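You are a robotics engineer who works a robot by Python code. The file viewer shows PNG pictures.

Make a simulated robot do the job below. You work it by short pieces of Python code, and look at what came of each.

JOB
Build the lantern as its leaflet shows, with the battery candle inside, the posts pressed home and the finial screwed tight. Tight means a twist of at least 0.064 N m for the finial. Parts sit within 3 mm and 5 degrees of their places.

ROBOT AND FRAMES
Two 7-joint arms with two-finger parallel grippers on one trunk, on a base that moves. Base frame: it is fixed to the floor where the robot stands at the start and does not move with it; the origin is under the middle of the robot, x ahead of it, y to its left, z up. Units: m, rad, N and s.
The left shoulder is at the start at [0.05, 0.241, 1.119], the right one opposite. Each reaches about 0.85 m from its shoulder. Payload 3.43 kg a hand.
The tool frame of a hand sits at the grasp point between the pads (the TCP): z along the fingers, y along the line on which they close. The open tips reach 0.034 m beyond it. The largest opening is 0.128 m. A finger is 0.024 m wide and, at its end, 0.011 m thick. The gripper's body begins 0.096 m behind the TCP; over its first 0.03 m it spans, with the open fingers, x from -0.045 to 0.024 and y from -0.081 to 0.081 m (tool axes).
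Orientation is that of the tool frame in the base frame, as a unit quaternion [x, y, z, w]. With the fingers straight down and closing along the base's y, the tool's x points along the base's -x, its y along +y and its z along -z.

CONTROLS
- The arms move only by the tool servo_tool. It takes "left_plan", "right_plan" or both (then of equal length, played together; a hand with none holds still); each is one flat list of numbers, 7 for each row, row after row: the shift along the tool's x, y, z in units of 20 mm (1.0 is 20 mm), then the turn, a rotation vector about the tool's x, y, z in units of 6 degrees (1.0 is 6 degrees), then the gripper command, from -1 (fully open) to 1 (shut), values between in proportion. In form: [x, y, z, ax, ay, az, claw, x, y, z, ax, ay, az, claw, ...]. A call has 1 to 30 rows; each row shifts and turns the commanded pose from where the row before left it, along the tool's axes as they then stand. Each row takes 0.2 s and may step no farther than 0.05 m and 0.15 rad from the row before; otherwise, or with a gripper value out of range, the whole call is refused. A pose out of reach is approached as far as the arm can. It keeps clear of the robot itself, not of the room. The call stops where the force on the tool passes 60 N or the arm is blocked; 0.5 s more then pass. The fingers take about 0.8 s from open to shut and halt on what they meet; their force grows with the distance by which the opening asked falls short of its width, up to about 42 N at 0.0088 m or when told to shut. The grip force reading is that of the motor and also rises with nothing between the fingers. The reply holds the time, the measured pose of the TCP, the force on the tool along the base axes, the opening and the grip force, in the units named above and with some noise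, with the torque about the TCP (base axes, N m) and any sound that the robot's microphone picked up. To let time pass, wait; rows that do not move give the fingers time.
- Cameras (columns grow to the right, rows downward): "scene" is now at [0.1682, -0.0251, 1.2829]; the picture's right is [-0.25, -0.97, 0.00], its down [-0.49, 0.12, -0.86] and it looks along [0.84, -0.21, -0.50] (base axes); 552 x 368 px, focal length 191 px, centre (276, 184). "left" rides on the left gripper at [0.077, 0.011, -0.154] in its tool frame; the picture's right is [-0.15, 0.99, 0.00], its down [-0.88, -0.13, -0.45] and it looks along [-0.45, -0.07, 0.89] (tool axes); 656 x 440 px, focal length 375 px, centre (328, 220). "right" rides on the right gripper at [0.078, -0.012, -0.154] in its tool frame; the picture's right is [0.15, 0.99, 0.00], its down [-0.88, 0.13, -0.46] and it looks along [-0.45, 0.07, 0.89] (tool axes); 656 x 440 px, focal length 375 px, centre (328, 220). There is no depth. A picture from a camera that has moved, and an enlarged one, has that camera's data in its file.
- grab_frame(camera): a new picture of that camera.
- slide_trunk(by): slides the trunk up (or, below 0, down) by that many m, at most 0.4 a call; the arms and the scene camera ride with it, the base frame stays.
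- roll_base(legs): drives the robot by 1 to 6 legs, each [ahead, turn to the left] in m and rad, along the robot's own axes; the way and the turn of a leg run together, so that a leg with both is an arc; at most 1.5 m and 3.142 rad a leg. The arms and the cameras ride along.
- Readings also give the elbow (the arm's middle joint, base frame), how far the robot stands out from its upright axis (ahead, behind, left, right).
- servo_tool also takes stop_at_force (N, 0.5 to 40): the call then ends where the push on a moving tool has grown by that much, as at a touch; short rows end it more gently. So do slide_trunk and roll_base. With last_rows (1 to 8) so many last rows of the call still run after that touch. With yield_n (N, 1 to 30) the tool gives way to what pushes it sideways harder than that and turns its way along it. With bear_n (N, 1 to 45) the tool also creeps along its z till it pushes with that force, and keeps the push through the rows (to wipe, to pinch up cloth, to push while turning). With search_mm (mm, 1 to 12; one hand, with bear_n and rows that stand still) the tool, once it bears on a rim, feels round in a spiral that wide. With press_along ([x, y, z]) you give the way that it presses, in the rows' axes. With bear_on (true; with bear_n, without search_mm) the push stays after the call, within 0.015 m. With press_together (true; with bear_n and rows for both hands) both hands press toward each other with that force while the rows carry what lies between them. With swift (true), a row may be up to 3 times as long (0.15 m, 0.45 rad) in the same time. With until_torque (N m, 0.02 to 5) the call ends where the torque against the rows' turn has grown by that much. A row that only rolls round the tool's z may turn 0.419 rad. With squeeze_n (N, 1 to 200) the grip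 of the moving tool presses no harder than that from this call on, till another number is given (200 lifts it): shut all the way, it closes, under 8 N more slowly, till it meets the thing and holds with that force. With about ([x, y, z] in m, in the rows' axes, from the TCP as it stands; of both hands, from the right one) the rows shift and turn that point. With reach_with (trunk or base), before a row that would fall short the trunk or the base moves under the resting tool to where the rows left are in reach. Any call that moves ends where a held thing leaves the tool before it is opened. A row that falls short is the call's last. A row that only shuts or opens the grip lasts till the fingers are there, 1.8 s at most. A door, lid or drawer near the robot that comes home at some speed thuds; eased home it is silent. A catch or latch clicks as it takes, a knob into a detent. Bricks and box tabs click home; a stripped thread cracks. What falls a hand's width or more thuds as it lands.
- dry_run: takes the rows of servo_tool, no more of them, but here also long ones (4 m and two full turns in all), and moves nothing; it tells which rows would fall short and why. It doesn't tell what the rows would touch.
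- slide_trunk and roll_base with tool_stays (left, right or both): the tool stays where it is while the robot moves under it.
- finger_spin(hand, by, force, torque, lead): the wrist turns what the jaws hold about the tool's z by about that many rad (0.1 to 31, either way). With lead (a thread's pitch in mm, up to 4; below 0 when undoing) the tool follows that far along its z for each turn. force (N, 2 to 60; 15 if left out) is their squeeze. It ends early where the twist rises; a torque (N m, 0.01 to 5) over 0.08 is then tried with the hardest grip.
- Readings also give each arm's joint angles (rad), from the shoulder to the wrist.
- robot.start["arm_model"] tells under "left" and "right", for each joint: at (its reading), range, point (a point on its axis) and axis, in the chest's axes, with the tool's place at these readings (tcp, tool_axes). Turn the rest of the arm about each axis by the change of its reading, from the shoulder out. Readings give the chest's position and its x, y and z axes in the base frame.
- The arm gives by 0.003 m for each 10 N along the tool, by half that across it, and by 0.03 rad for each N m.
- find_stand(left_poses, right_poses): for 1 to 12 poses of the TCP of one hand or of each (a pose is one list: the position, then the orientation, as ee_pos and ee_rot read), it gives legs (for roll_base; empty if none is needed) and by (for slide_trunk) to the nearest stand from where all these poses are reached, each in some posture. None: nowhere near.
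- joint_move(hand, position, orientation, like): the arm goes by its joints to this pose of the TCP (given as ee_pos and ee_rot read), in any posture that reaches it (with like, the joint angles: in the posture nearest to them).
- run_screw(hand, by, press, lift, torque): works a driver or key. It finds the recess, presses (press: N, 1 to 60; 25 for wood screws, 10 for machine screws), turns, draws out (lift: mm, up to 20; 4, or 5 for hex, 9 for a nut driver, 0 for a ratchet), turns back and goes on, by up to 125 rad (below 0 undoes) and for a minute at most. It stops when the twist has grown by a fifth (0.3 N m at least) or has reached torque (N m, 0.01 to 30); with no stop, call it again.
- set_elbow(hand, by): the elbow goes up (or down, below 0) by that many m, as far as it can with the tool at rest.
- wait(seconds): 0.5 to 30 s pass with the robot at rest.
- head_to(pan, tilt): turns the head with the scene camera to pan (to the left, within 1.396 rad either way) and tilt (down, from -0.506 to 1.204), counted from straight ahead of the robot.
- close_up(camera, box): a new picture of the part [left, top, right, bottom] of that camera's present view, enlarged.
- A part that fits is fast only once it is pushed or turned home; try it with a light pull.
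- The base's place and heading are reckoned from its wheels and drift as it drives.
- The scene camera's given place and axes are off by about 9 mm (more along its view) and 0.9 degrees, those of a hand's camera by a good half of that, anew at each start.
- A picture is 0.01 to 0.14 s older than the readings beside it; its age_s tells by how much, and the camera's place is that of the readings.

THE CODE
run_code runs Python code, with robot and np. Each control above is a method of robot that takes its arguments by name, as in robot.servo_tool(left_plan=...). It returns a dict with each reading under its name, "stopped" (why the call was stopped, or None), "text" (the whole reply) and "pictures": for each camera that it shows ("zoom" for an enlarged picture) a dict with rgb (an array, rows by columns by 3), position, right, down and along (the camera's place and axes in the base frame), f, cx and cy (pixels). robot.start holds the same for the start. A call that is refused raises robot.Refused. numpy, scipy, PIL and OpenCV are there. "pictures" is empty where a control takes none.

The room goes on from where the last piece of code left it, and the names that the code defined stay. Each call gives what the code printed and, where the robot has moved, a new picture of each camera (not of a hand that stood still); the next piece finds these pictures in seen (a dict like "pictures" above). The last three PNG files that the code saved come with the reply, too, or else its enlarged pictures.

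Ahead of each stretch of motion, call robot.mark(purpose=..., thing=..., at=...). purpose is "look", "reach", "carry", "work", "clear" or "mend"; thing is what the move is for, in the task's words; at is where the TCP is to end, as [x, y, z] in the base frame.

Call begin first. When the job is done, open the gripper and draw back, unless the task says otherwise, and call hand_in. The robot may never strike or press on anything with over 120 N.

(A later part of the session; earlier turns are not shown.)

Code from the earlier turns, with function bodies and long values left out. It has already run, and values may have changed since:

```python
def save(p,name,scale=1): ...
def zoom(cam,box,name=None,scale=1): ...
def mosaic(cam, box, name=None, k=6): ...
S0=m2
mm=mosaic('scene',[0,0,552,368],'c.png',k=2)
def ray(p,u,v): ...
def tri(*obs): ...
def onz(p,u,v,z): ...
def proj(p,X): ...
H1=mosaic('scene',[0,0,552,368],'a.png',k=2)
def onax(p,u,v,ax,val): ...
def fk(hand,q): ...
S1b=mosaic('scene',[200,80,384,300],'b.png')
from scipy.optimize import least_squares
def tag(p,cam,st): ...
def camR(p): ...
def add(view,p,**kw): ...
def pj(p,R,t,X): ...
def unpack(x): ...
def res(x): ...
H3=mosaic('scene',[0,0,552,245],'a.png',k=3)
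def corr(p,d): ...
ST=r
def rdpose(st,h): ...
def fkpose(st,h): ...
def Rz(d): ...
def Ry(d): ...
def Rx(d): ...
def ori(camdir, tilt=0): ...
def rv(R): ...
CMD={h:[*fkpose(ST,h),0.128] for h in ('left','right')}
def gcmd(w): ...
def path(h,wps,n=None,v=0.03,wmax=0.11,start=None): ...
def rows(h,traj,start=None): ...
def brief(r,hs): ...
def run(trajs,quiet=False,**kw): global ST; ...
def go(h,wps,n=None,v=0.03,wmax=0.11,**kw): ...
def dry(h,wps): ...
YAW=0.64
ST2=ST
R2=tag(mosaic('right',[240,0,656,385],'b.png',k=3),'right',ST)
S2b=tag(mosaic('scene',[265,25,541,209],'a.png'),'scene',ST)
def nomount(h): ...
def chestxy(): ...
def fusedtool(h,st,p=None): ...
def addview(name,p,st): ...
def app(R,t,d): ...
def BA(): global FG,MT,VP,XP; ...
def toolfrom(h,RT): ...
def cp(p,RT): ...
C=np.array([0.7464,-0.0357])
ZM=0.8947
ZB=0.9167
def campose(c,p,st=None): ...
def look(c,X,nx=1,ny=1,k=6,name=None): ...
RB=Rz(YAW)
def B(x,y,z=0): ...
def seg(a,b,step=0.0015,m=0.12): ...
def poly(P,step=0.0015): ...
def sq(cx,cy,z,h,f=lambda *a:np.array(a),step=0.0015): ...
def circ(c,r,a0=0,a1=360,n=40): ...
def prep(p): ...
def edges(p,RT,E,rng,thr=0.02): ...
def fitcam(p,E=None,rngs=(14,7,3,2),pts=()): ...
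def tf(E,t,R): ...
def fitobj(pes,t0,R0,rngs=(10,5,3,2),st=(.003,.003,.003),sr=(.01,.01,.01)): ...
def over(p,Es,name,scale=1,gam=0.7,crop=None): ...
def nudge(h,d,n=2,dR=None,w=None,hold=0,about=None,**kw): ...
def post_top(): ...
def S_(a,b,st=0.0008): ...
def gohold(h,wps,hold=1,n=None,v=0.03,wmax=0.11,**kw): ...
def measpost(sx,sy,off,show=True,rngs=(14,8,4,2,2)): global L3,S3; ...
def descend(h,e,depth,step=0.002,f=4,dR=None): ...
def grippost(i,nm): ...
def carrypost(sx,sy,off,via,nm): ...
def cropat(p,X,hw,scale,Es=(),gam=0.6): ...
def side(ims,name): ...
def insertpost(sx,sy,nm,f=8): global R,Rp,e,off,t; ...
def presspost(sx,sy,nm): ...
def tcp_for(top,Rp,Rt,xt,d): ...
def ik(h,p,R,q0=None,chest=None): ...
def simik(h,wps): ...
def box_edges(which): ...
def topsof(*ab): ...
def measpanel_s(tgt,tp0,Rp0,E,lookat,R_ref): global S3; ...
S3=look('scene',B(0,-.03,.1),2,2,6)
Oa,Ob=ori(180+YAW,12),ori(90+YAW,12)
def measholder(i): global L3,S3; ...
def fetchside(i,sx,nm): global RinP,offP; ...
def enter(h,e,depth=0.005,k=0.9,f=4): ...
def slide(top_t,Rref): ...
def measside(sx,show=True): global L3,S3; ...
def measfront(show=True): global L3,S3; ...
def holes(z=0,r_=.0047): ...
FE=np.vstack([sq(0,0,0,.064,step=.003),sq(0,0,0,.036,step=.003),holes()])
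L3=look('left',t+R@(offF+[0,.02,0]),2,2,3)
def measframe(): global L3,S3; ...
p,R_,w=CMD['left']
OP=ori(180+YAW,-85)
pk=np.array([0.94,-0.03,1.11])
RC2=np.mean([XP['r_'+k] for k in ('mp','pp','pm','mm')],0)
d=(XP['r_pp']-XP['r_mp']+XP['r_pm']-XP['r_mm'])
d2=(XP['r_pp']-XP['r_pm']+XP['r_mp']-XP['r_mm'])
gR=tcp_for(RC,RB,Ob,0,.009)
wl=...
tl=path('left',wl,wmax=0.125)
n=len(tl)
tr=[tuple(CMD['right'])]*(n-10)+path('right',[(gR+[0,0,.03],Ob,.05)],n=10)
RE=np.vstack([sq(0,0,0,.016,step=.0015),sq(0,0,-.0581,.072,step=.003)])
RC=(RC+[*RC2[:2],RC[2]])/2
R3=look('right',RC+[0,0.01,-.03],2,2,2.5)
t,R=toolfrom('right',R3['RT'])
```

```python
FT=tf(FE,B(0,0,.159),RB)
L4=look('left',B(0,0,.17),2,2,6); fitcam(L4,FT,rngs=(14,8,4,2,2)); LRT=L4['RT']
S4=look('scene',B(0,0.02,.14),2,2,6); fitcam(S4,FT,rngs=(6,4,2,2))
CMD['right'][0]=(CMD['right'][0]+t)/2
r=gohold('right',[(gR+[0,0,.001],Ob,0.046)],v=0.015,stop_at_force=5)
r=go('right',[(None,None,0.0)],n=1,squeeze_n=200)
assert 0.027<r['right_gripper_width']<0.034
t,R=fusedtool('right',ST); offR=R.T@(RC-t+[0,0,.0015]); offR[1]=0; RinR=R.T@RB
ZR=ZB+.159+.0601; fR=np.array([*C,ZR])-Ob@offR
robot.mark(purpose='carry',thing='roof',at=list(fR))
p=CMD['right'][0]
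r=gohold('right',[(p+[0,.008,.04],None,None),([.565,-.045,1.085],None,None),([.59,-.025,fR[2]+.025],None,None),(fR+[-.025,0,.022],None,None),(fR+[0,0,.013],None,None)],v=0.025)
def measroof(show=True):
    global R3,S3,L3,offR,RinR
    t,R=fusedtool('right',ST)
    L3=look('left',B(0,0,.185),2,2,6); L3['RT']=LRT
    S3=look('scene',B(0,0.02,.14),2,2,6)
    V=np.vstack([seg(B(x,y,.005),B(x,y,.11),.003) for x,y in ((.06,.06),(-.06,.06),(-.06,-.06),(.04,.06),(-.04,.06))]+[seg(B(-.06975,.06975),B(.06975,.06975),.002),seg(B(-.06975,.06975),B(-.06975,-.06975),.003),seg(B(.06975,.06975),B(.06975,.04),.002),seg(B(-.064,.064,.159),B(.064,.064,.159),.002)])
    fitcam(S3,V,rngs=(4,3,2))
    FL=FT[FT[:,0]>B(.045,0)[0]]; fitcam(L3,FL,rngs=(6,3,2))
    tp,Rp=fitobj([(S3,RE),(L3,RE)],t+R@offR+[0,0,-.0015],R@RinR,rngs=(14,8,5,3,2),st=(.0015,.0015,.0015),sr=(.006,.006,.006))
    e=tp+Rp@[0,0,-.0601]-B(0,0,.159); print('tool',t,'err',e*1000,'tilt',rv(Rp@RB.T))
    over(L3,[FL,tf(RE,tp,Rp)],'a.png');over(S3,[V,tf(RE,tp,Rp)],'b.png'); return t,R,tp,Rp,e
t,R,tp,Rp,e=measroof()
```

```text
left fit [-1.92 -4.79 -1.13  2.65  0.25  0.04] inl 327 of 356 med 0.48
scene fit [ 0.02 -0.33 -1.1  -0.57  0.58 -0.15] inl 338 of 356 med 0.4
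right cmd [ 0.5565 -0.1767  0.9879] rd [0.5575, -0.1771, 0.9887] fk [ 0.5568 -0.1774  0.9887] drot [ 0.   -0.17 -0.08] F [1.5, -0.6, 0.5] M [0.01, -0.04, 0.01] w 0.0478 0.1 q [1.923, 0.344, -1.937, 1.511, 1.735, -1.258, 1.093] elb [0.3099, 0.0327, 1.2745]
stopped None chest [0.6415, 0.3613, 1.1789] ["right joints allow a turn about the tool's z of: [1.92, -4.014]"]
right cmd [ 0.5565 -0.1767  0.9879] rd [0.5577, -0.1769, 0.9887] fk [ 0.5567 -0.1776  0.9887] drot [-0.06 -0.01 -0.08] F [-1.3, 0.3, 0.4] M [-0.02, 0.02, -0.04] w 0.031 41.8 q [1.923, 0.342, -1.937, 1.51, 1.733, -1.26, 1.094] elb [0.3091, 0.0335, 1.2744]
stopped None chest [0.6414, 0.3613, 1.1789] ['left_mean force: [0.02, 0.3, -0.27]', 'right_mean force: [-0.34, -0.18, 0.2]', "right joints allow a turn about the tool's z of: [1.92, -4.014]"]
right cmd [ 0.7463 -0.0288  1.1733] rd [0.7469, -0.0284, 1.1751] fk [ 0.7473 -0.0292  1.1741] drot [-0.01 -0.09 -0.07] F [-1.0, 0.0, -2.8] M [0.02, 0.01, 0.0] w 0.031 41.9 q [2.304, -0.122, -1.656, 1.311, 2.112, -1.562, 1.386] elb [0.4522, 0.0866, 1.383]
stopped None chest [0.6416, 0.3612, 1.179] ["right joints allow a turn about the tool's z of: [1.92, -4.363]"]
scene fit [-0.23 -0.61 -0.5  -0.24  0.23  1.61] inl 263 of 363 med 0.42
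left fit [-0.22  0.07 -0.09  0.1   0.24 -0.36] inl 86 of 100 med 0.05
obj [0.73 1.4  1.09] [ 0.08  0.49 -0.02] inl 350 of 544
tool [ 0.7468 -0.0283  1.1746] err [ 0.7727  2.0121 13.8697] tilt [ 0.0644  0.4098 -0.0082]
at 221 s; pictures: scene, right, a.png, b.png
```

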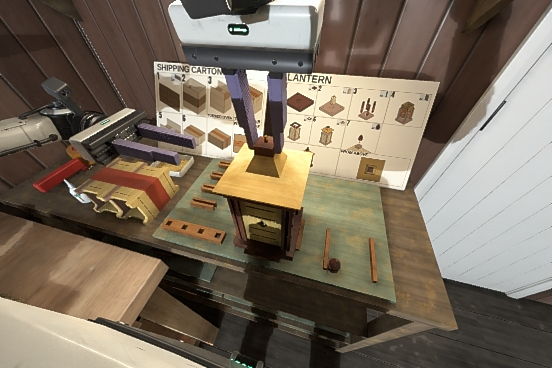

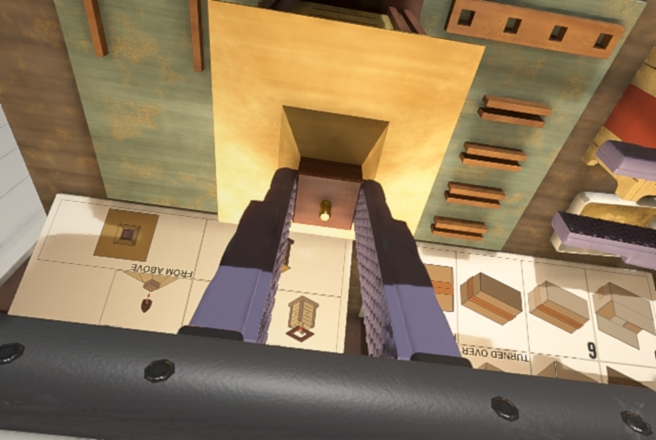

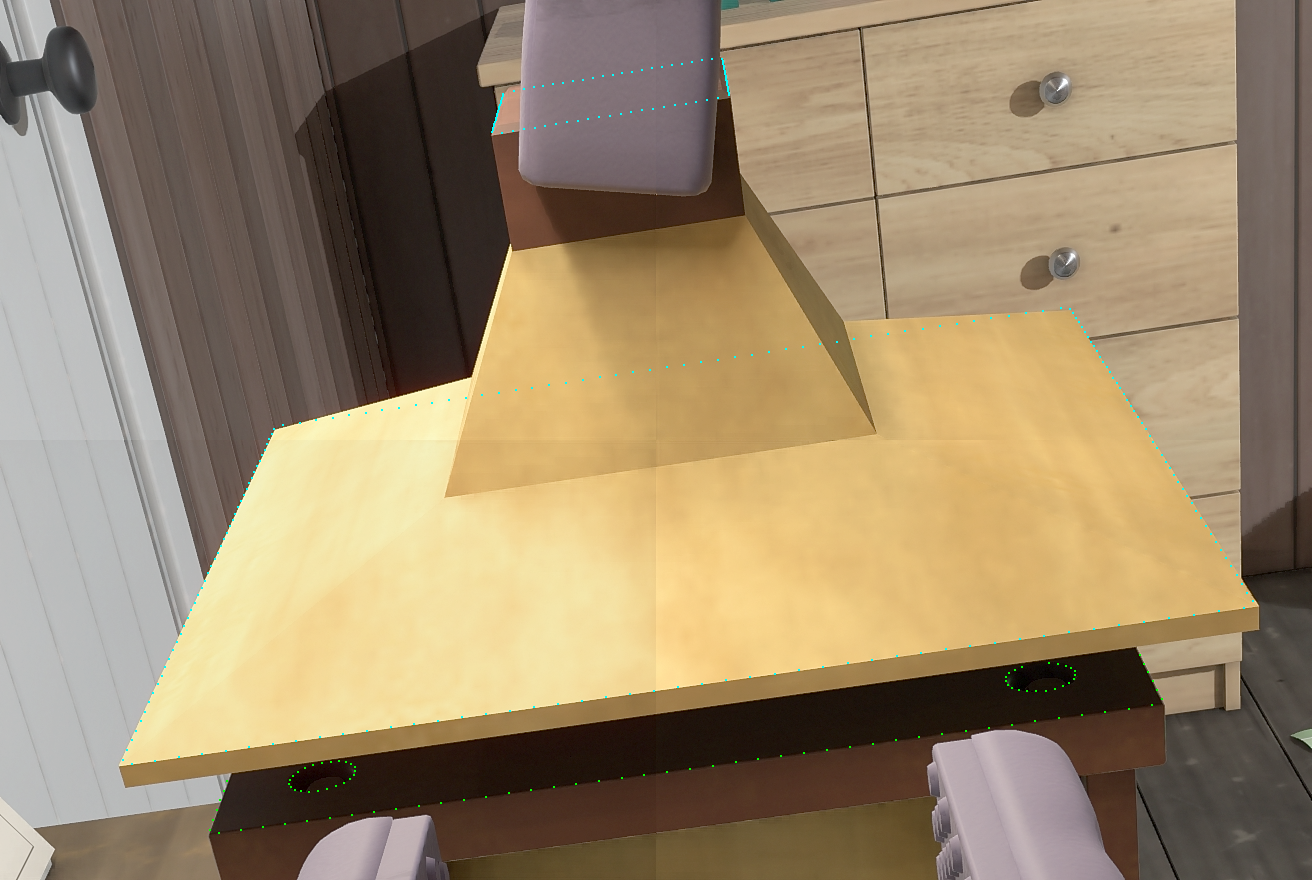

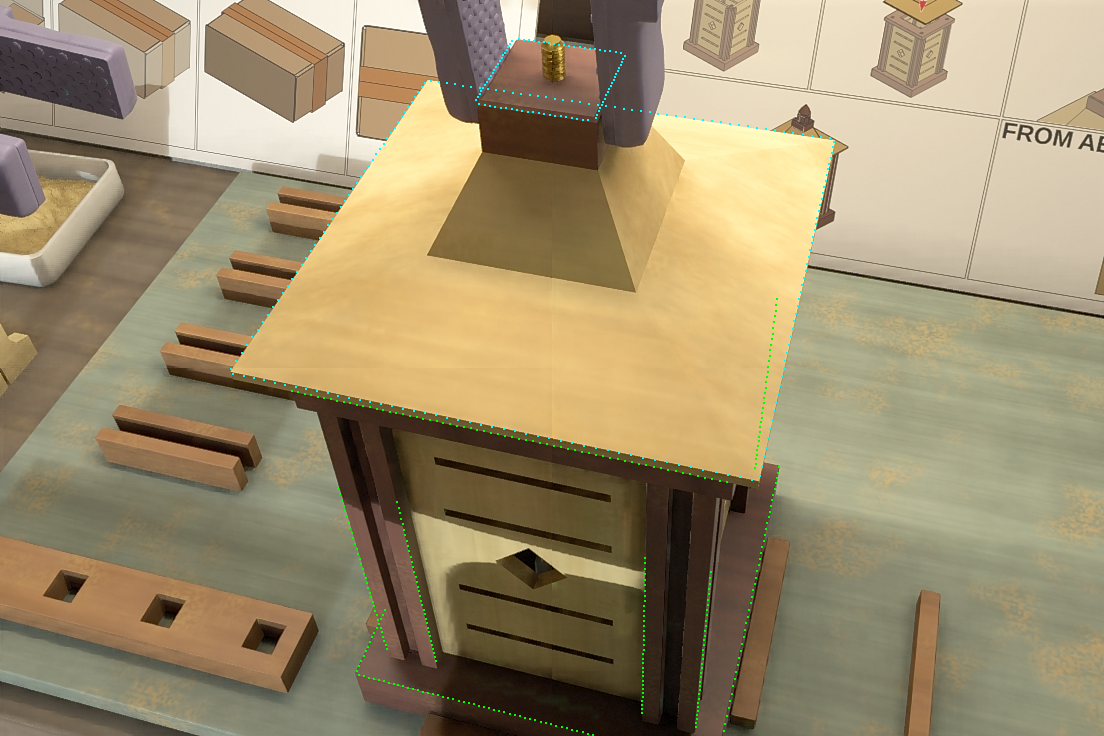

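```python
offR=R.T@(tp-t+[0,0,.0015]); RinR=R.T@Rp
r=nudge('right',[-e[0]*.7,-e[1]*.75,-.004],n=2,hold=1,stop_at_force=4)
t,R,tp,Rp,e=measroof()
r=enter('right',e,depth=0.003,k=0.8,f=7)
t,R,tp,Rp,e=measroof()
```

```text
right cmd [ 0.7458 -0.0303  1.1693] rd [0.7465, -0.0301, 1.1716] fk [ 0.7465 -0.0308  1.1712] drot [-0.04 -0.06 -0.16] F [-1.1, -0.7, -2.0] M [0.02, 0.01, -0.02] w 0.031 42.0 q [2.299, -0.12, -1.66, 1.316, 2.107, -1.557, 1.388] elb [0.4544, 0.0831, 1.38]
stopped None chest [0.6416, 0.3611, 1.179] ["right joints allow a turn about the tool's z of: [1.92, -4.363]"]
scene fit [-1.54 -0.86 -0.39  0.2  -1.29 -0.74] inl 264 of 363 med 0.45
left fit [-0.18  0.1  -0.31  0.12  0.39 -0.94] inl 62 of 100 med 0.02
obj [0.62 0.53 0.42] [-0.08  0.34  0.29] inl 248 of 544
tool [ 0.7462 -0.0299  1.1714] err [ 0.4244  0.7875 11.0958] tilt [-0.0345  0.7758  0.3208]
right cmd [ 0.7465 -0.0304  1.1619] rd [0.7464, -0.0299, 1.162] fk [ 0.7465 -0.0304  1.1619] drot [0. 0. 0.] F [-0.6, 0.6, -0.2] M [-0.01, -0.07, 0.02] w 0.031 41.7 q [2.283, -0.115, -1.663, 1.342, 2.091, -1.539, 1.403] elb [0.4508, 0.0791, 1.3797]
stopped stopped in row 11 (right hand): the force on the tool changed by as much as was asked; the commanded pose now lies on the row's line, as far along as the tool got chest [0.6415, 0.3614, 1.1789] ["right joints allow a turn about the tool's z of: [1.92, -4.363]", "stopped in row 11 (right hand): the force on the tool changed by as much as was asked; the commanded pose now lies on the row's line, as far along as the tool got"]
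scene fit [-0.13 -0.33 -0.33 -0.27  0.45  1.7 ] inl 206 of 363 med 0.52
left fit [ 0.23 -0.05  0.17 -0.06 -0.5  -0.06] inl 41 of 100 med 0.02
obj [-0.37  0.26  0.9 ] [-0.03 -0.03 -0.03] inl 273 of 544
tool [ 0.7462 -0.0298  1.1619] err [-0.084   0.6838  2.1021] tilt [-0.0091  0.3425  0.0588]
at 224 s; pictures: scene, right, a.png, b.png
```

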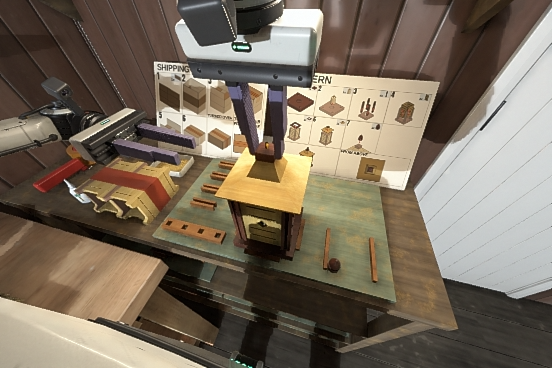

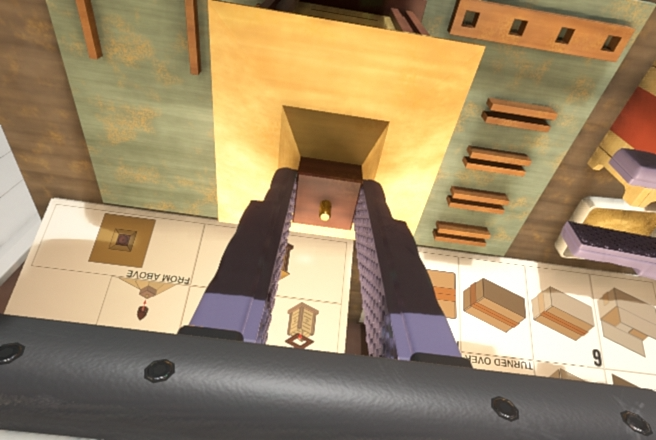

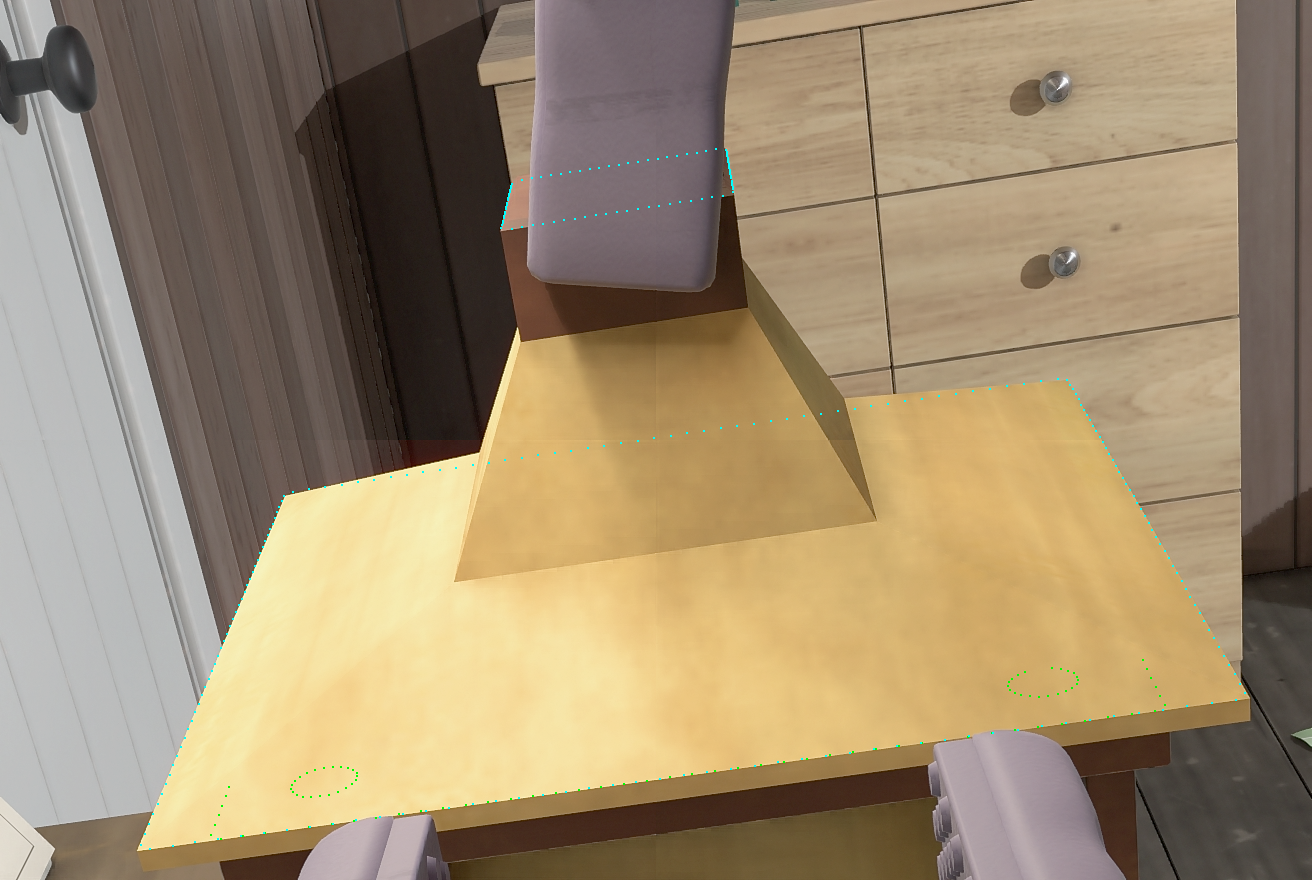

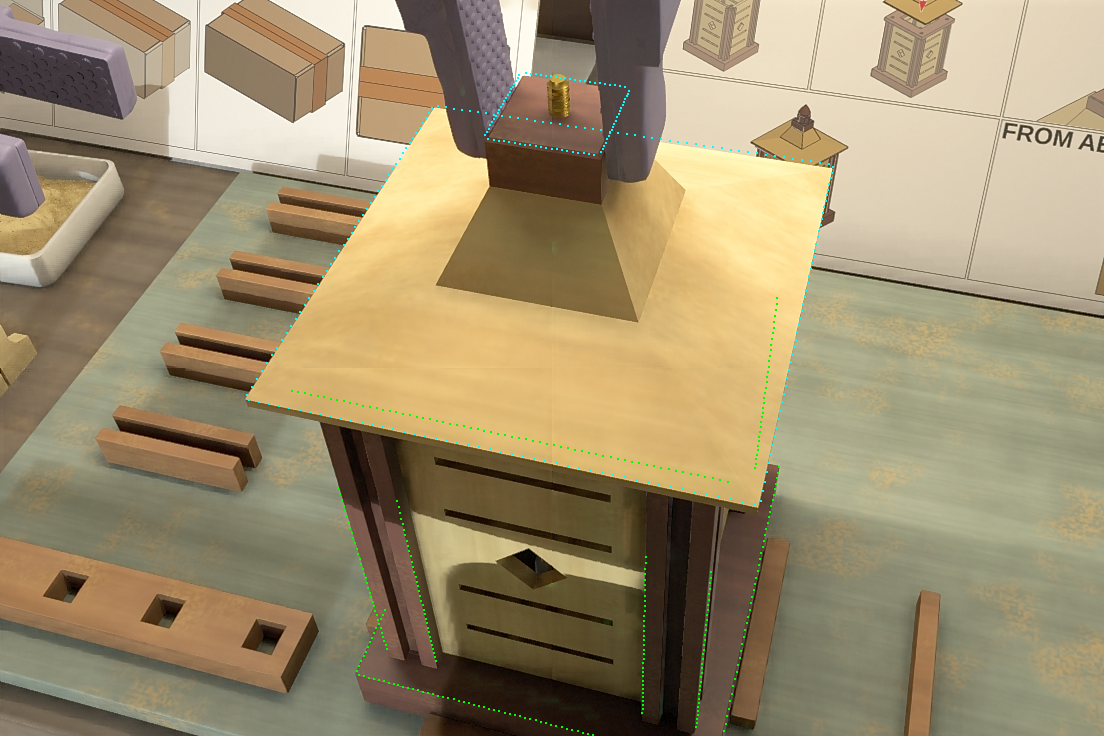

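```python
robot.mark(purpose='work',thing='roof',at=list(t))
CMD['right'][0]=t; p,R_,w=CMD['right']
r=run({'right':[(p+[0,0,-z],R_,w) for z in (.003,.006,.008)]},stop_at_force=20)
zs=fusedtool('right',ST)[0][2]
p=np.array([p[0],p[1],zs-.0005])
robot.mark(purpose='clear',thing='roof',at=list(p+[0,0,.035]))
r=run({'right':[(p+[0,0,-.002],R_,0),(p,R_,0),(p,R_,.05)]})
L3=look('left',B(0,0,.185),2,2,6); L3['RT']=LRT
S3=look('scene',B(0,0.02,.14),2,2,6)
VV=np.vstack([seg(B(x,y,.005),B(x,y,.11),.003) for x,y in ((.06,.06),(-.06,.06),(.04,.06),(-.04,.06))]+[seg(B(-.06975,.06975),B(.06975,.06975),.002),seg(B(-.06975,.06975),B(-.06975,-.06975),.003),seg(B(.06975,.06975),B(.06975,.04),.002)])
fitcam(S3,VV,rngs=(4,3,2))
tp,Rp=fitobj([(S3,RE),(L3,RE)],tp-[0,0,.001],RB,rngs=(8,5,3,2),st=(.0015,.0015,.0015),sr=(.006,.006,.006)); print(tp,(tp+Rp@[0,0,-.0611]-B(0,0,.159))*1000,rv(Rp@RB.T))
ROOF=(tp,Rp)
_=over(L3,[tf(RE,tp,Rp)],'a.png',.7)
S5=look('scene',XP['fin']-[0,0,.018]); side([cropat(S5,XP['fin']-[0,0,.018],70,5)],'b.png')
```

```text
right cmd [ 0.7462 -0.0298  1.1539] rd [0.7464, -0.03, 1.1619] fk [ 0.7462 -0.03    1.163 ] drot [-0.1  -0.25 -0.04] F [-0.5, 0.2, 13.9] M [0.14, 0.14, 0.04] w 0.031 42.3 q [2.278, -0.115, -1.663, 1.339, 2.087, -1.539, 1.401] elb [0.453, 0.0799, 1.3772]
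stopped None chest [0.6411, 0.3634, 1.1805] ["right joints allow a turn about the tool's z of: [1.92, -4.538]"]
right cmd [ 0.7462 -0.0298  1.1619] rd [0.7455, -0.0308, 1.1635] fk [ 0.746  -0.0299  1.1629] drot [-0.03 -0.28 -0.06] F [-0.6, 0.2, -0.1] M [0.01, 0.0, -0.01] w 0.0503 0.1 q [2.279, -0.113, -1.658, 1.34, 2.087, -1.543, 1.403] elb [0.4514, 0.0799, 1.3798]
stopped None chest [0.6412, 0.3625, 1.1792] ["right joints allow a turn about the tool's z of: [1.92, -4.363]"]
scene fit [-0.12 -0.39 -0.42 -0.37  0.47  1.96] inl 196 of 265 med 0.46
obj [ 0.04 -0.28  0.17] [0.03 0.1  0.01] inl 402 of 544
[ 0.7467 -0.0353  1.1371] [0.2114 0.4505 0.2718] [0.0327 0.0984 0.0148]
at 226 s; pictures: scene, right, a.png, b.png
```

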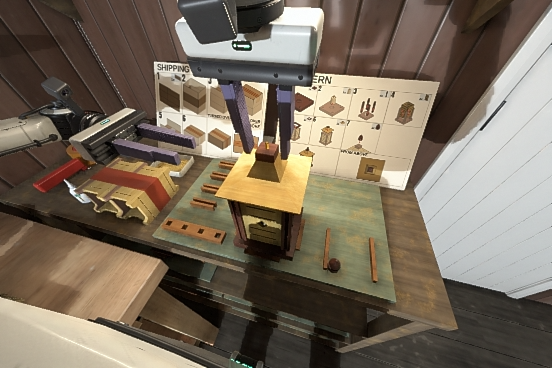

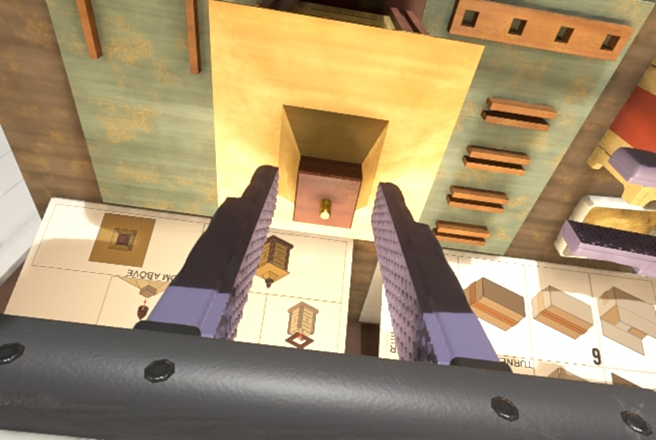

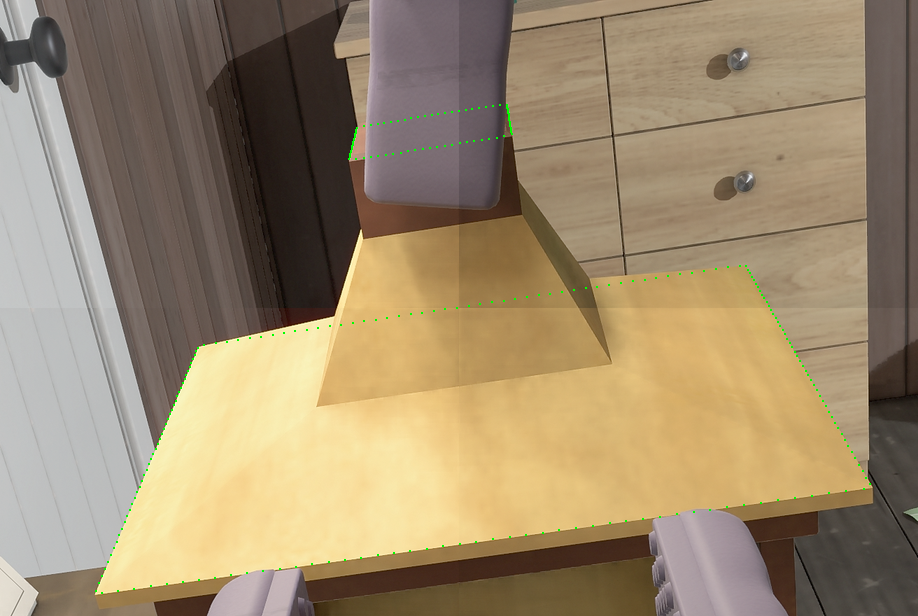

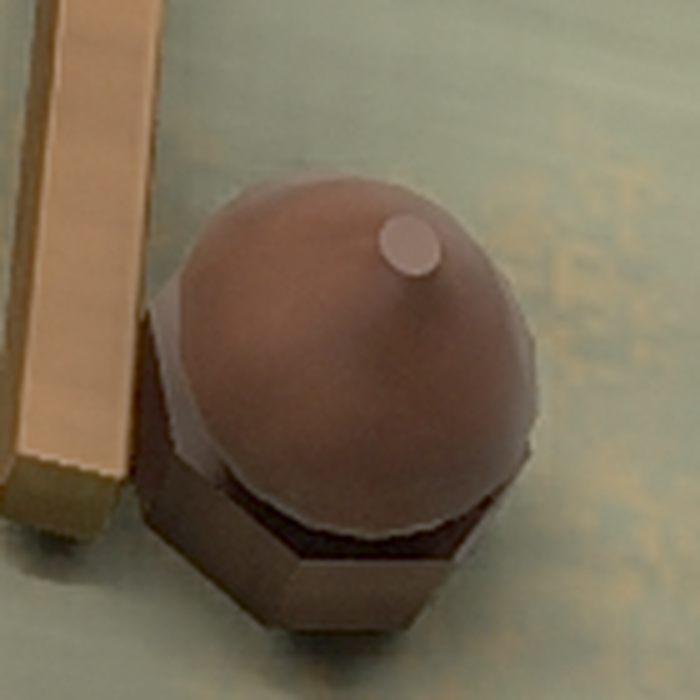

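```python
def pnp(p,RT0,pts,sr=.004,st=.006):
    f=lambda x: np.concatenate([pj(p,*app(*RT0,x),X)-(u,v) for X,u,v in pts]+[x[:3]/sr,x[3:]/st])
    s=least_squares(f,np.zeros(6),x_scale=.001,loss='soft_l1'); print((s.x*1000).round(1),np.abs(s.fun[:-6]).max().round(1)); return app(*RT0,s.x)
RT0=app(camR(S0),S0['position'],MT['scene'])
RTs=pnp(S0,RT0,[(XP[k],u,v) for k,u,v in [('flame',336,583),('fin',129,627),('r_mp',475,781),('r_mm',789,713),('r_pp',397,568),('b_mp',108,541),('b_mm',371,499),('b_pp',106,409),('b_pm',329,377),('k_mp',561,562),('k_mm',629,551),('f_mp',372,430),('f_pp',340,336),('n1b',235,352),('peg4',82,90)]])
dR=RTs[0]@RT0[0].T; dt=RTs[1]-dR@RT0[1]; print(rv(dR),dt)
def old(p): 
    R,t=app(camR(p),p['position'],MT['scene']); return cp(p,(dR@R,dR@t+dt))
H1c,mmc=old(H1),old(mm); H3c=cp(H3,app(camR(H3),H3['position'],MT['scene']))
print(tri((H3c,1619,201),(H1c,543,257)),tri((H3c,1605,248),(H1c,541,289)))
print([onax(H1c,447,389,0,x) for x in (1.45,1.55,1.65)],[onax(mmc,446,97,0,x) for x in (1.45,1.55,1.65)])
# wrist housing
st=ST2; q=st['right_joint angles']; Cm=np.array(st['chest axes']).T; tw,Rw=toolfrom('right',VP['R2']); W=tw-Rw[:,2]*.236
pts=fk('right',q)[2]@Cm.T; fa=pts[5]-pts[4]; ax=np.cross(fa,Rw[:,2]); ax/=np.linalg.norm(ax); ax*=np.sign(ax[1]); print(W,ax)
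S2b['RT']=VP['S2']
u1=np.cross(ax,[0,0,1]);u1/=np.linalg.norm(u1);u2=np.cross(ax,u1)
def ring(L,r): a=np.linspace(0,6.283,60)[:,None]; return np.hstack([W+ax*L+r*(np.cos(a)*u1+np.sin(a)*u2),np.zeros((60,3))])
for L in (.02,.025,.03,.035,.04): print(L,pj(S2b,*S2b['RT'],W+ax*L))
_=over(S2b,[ring(.02,.044),ring(.025,.037),ring(-.02,.044),ring(.03,.022)],'a.png',1.5,crop=[780,0,1400,520])
u0,v0=[int(x)-70 for x in pj(S5,*S5['RT'],XP['fin']-[0,0,.018])]
q5=cp(S5,S3['RT'])
for z in (.010,.012):
    P=np.array([onz(q5,u0+u/5,v0+v/5,ZM+z) for u,v in [(150,312),(176,452),(300,560),(447,561),(528,452)]])-XP['fin']; print(z,np.linalg.norm(P[:,:2],axis=1),np.degrees(np.arctan2(P[:,1],P[:,0])))
P=np.array([onz(q5,u0+u/5,v0+v/5,ZM) for u,v in [(145,525),(267,630),(408,631)]])-XP['fin']; print(np.linalg.norm(P[:,:2],axis=1),np.degrees(np.arctan2(P[:,1],P[:,0])))
print('bar',tri((cp(R2,VP['R2']),650,20),(q5,u0+126/5,v0+478/5)),onz(cp(R2,VP['R2']),538,486,ZM+.01))
```

```text
[ 0.8 -3.4 -0.5 -2.2 -2.7  3.9] 2.5
[ 0.0579 -0.0625  0.1862] [0.0064 0.0017 0.0002]
(array([ 0.3549, -0.0855,  1.4277]), array([0.0002, 0.0002])) (array([ 0.3557, -0.0842,  1.4106]), array([0.0003, 0.0003]))
[array([ 1.45  , -0.07  ,  1.4133]), array([ 1.55  , -0.0731,  1.4185]), array([ 1.65  , -0.0761,  1.4236])] [array([ 1.45  , -0.0695,  1.4044]), array([ 1.55  , -0.0728,  1.4137]), array([ 1.65  , -0.0762,  1.423 ])]
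[ 0.5508 -0.0683  1.2563] [0.366  0.9306 0.0012]
0.02 [1033.6859  296.86  ]
0.025 [1029.7532  304.2429]
0.03 [1025.7087  311.8355]
0.035 [1021.5477  319.647 ]
0.04 [1017.265   327.6868]
0.01 [0.0142 0.0132 0.0123 0.012  0.0126] [-10.6861  31.3576  78.9918 128.6677 178.9284]
0.012 [0.0143 0.0139 0.0132 0.0125 0.0123] [ -6.8663  33.7703  78.2287 124.8018 174.6699]
[0.0142 0.0136 0.0129] [ 35.9428  79.2265 123.3292]
bar (array([0.6021, 0.0323, 0.9057]), array([0.0004, 0.0004])) [ 0.6032 -0.0674  0.9047]
at 226 s; pictures: a.png
```

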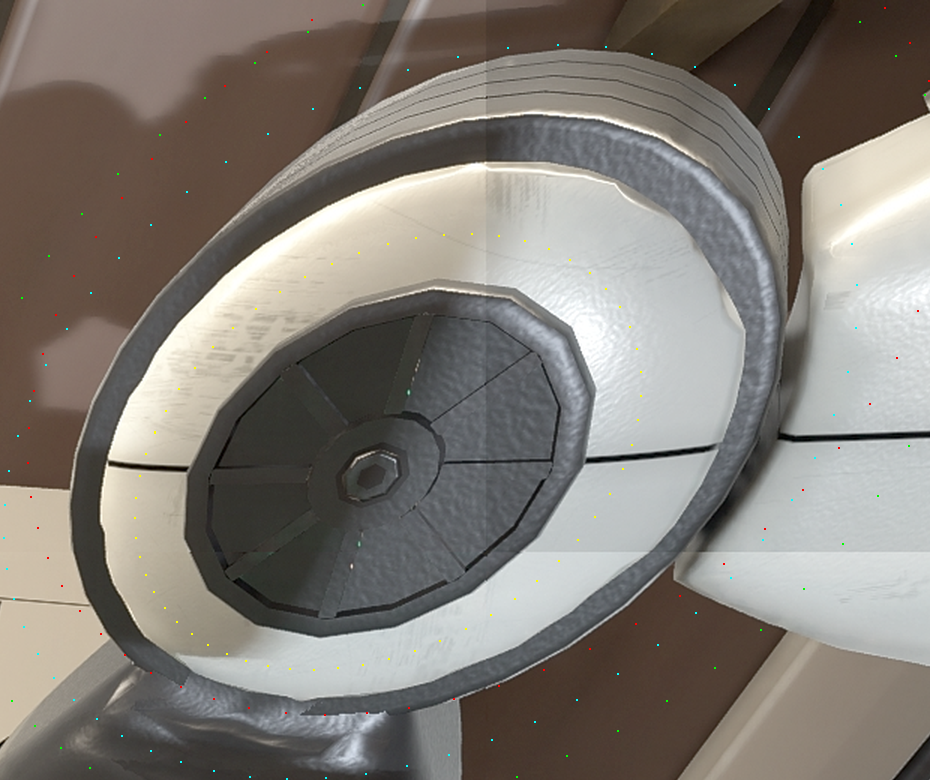

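```python
FN=np.array([0.5882,0.022,ZM]); OG=ori(186)
gN=FN+[-0.004,-0.0004,0.034+0.0025]
p=CMD['right'][0]
robot.mark(purpose='reach',thing='finial',at=list(gN))
wp=[(p+[-.002,0.004,.032],None,None),([0.65,0.005,1.19],ori(115,7),None),([0.595,0.02,1.11],ori(160,2),.045),(gN+[0,0,.095],OG,.04),(gN+[0,0,.022],OG,.04)]
print(dry('right',wp))
r=gohold('right',wp,wmax=0.125)
R3=look('right',FN+[0,0,.015],1,1,3); save(R3,'a.png',1.6)
t,R=fusedtool('right',ST); W=t-R[:,2]*.236
L3=look('left',W,1,1,6); L3['RT']=LRT
G=np.array([[*(W+[0,y,z]),0,0,1] for y in np.arange(-.06,.061,.01) for z in np.arange(-.06,.031,.002)])
_=over(L3,[G,G[np.abs(G[:,1]-W[1])<1e-4]],'b.png',1.6)
```

```text
every row is in reach
right cmd [0.5842 0.0216 0.9532] rd [0.5825, 0.0202, 0.9524] fk [0.5829 0.0214 0.9517] drot [ 0.01 -0.09  0.04] F [-0.9, 0.9, 0.9] M [0.0, 0.05, -0.02] w 0.0402 0.0 q [1.71, 0.433, -1.677, 2.065, 1.66, -1.468, -0.07] elb [0.2829, 0.0289, 1.2167]
stopped None chest [0.6414, 0.3627, 1.1782] ["right joints allow a turn about the tool's z of: [3.84, -2.793]"]
at 231 s; pictures: scene, right, a.png, b.png
```

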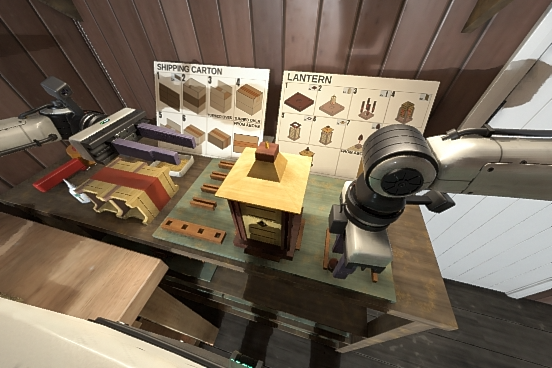

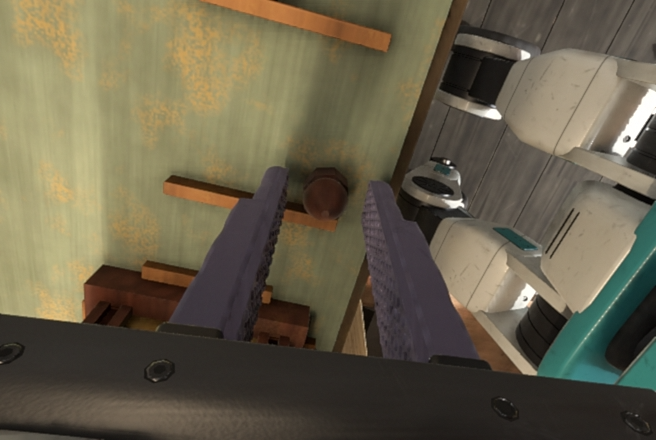

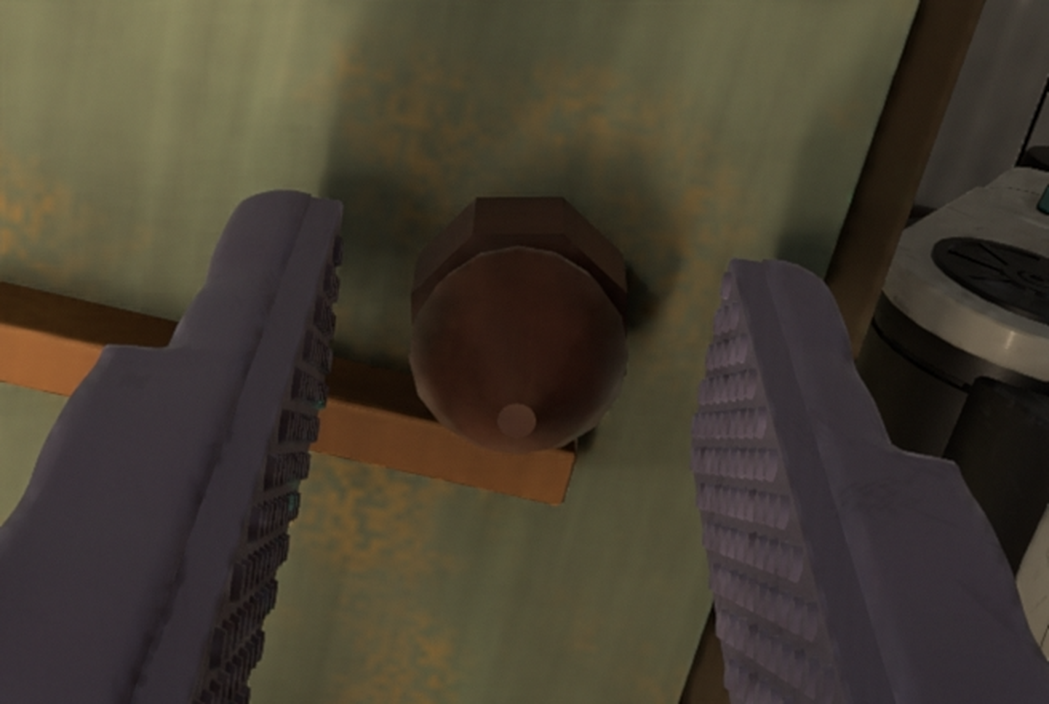

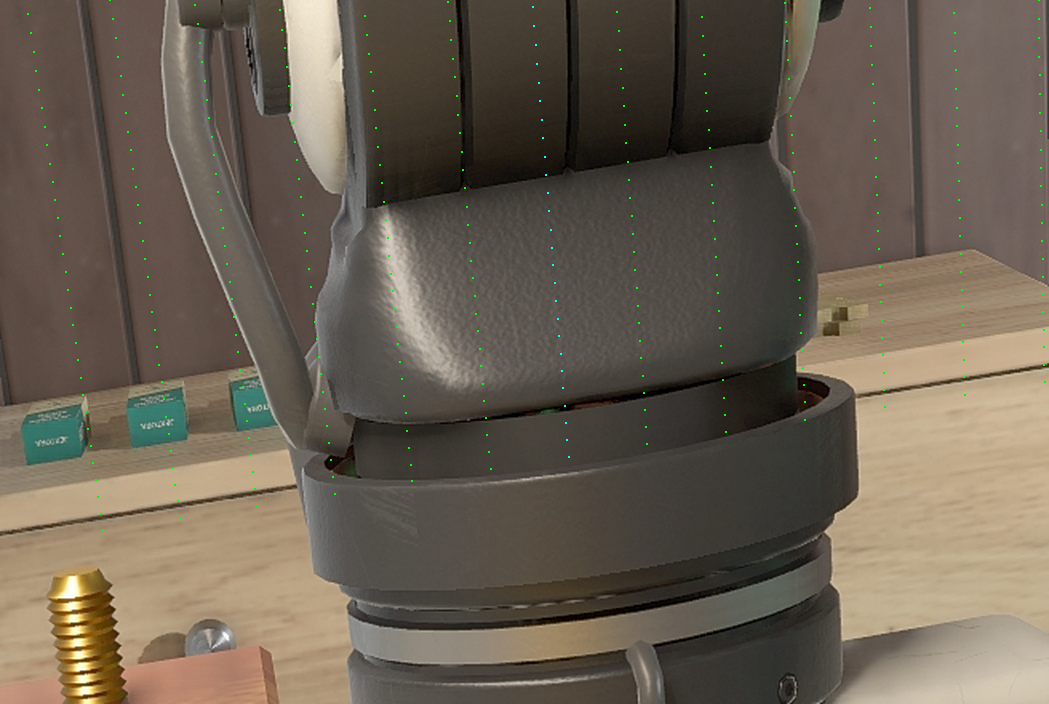

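```python
print(onz(cp(R3,R3['RT']),516/1.6,421/1.6,0.9307+.001),t)
r=gohold('right',[(gN+[0.0008,0.0007,0.0015],OG,0.036)],v=0.012,stop_at_force=4)
assert not r['stopped']
r=go('right',[(None,None,0.0)],n=1,squeeze_n=25)
R3=look('right',FN+[0,0,.015],1,1,3); _=over(R3,[],'a.png',1.6)
```

```text
[0.5868 0.0209 0.9317] [0.5825 0.0205 0.952 ]
right cmd [0.585  0.0223 0.9327] rd [0.5841, 0.0219, 0.9321] fk [0.584  0.0215 0.933 ] drot [ 0.08 -0.01 -0.07] F [0.6, 0.1, -0.5] M [0.02, 0.01, 0.01] w 0.0372 0.1 q [1.684, 0.422, -1.724, 2.066, 1.613, -1.428, -0.056] elb [0.2846, 0.0261, 1.2082]
stopped None chest [0.6412, 0.3612, 1.181] ["right joints allow a turn about the tool's z of: [3.665, -2.793]"]
right cmd [0.585  0.0223 0.9327] rd [0.5841, 0.0219, 0.932] fk [0.584  0.0217 0.9329] drot [-0.02 -0.01  0.06] F [0.5, 0.2, -0.2] M [-0.02, 0.0, 0.02] w 0.0249 22.3 q [1.684, 0.422, -1.724, 2.068, 1.611, -1.428, -0.056] elb [0.2846, 0.0261, 1.2082]
stopped None chest [0.6412, 0.3612, 1.181] ['left_mean force: [-0.04, -0.14, -0.09]', 'right_mean force: [-0.09, -0.24, 0.29]', "right joints allow a turn about the tool's z of: [3.665, -2.793]"]
at 233 s; pictures: scene, right, a.png
```

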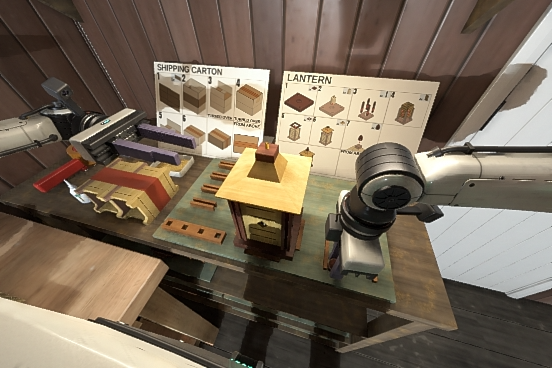

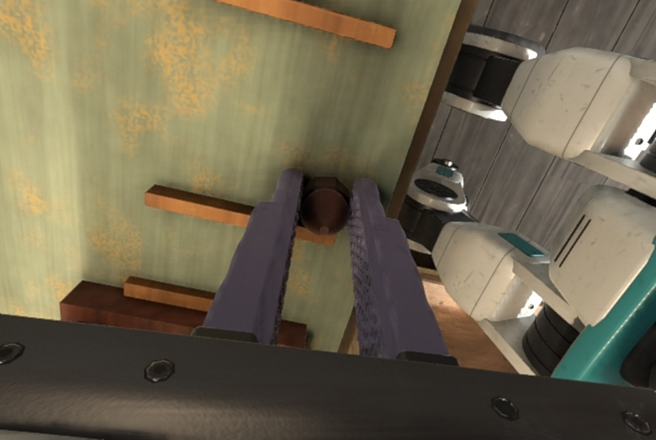

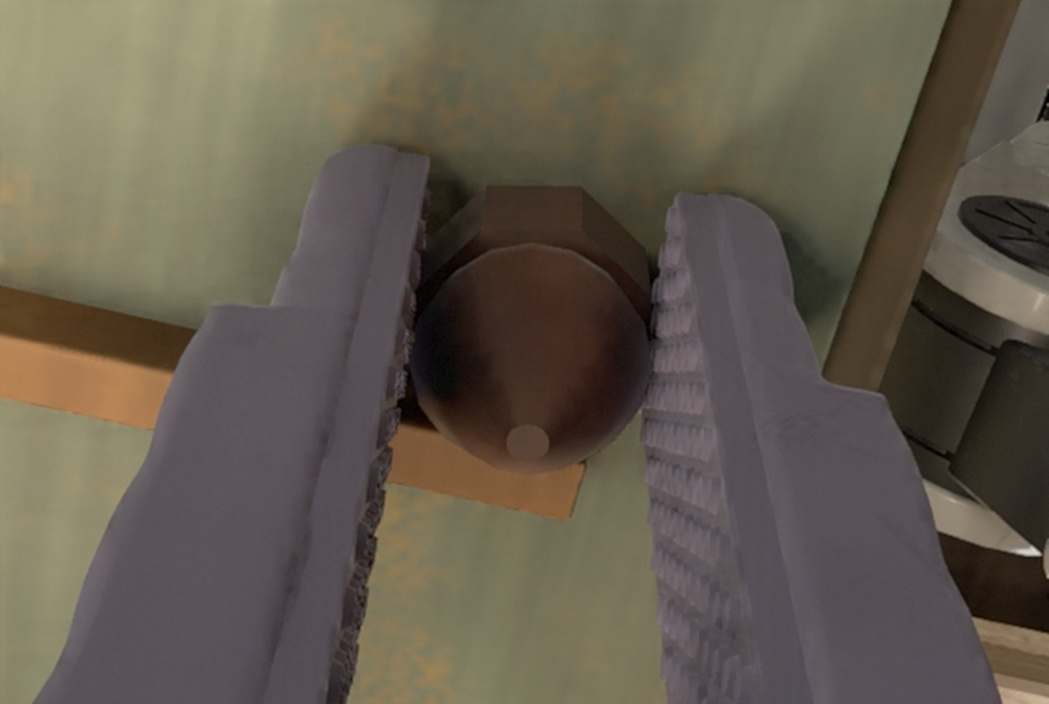

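```python
ON=ori(115); offN=np.array([-0.004,0,0.0365])   # finial's foot in the tool frame
STUD=ROOF[0]+ROOF[1]@[0,0,.0116]
fN=STUD-ON@offN
robot.mark(purpose='carry',thing='finial',at=list(fN))
p=CMD['right'][0]
wp=[(p+[-.002,0,.03],None,None),([0.584,0.022,1.04],ori(182),None),([0.60,0.015,1.15],ori(150),None),([0.66,0.0,1.198],ori(125),None),(fN+[-.012,.004,.014],ON,None),(fN+[0,0,.007],None,None)]
print(dry('right',wp))
r=gohold('right',wp,v=0.028,wmax=0.125)
def lookfin(hw=110):
    global L3,S3,R3
    L3=look('left',STUD); L3['RT']=LRT
    S3=look('scene',B(0,0.02,.16),2,2,6); fitcam(S3,np.vstack([VV,tf(RE,*ROOF)]),rngs=(4,3,2))
    R3=look('right',STUD+[0,0,.01],1,1,4)
    side([cropat(L3,STUD,hw,600/2/hw),cropat(S3,STUD,hw*2//3,450/hw)],'a.png'); over(R3,[tf(RE,*ROOF)],'b.png',1.5)
lookfin(150)
print(fk('right',ST['right_joint angles'])[2]@np.array(ST['chest axes'])+ST['chest position'])
```

```text
every row is in reach
right cmd [ 0.745  -0.0317  1.1922] rd [0.7428, -0.0293, 1.1926] fk [ 0.7434 -0.0298  1.1911] drot [-0.29  0.27  0.27] F [-0.3, -0.6, -0.6] M [-0.01, 0.01, -0.03] w 0.0248 22.7 q [2.203, -0.173, -1.571, 1.058, 2.169, -1.772, 0.836] elb [0.4687, 0.07, 1.3582]
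stopped None chest [0.642, 0.3625, 1.1785] ["right joints allow a turn about the tool's z of: [2.443, -3.84]"]
scene fit [ 0.35  0.31 -1.28 -0.55  0.56  0.92] inl 403 of 537 med 0.38
[[ 0.4646  0.3151  1.1785]
 [ 0.4002  0.316   1.1785]
 [ 0.4151  0.2419  1.2326]
 [ 0.4697  0.0714  1.357 ]
 [ 0.5529  0.0291  1.387 ]
 [ 0.7444 -0.0285  1.4271]
 [ 0.7442 -0.0288  1.3721]]
at 237 s; pictures: scene, right, a.png, b.png
```

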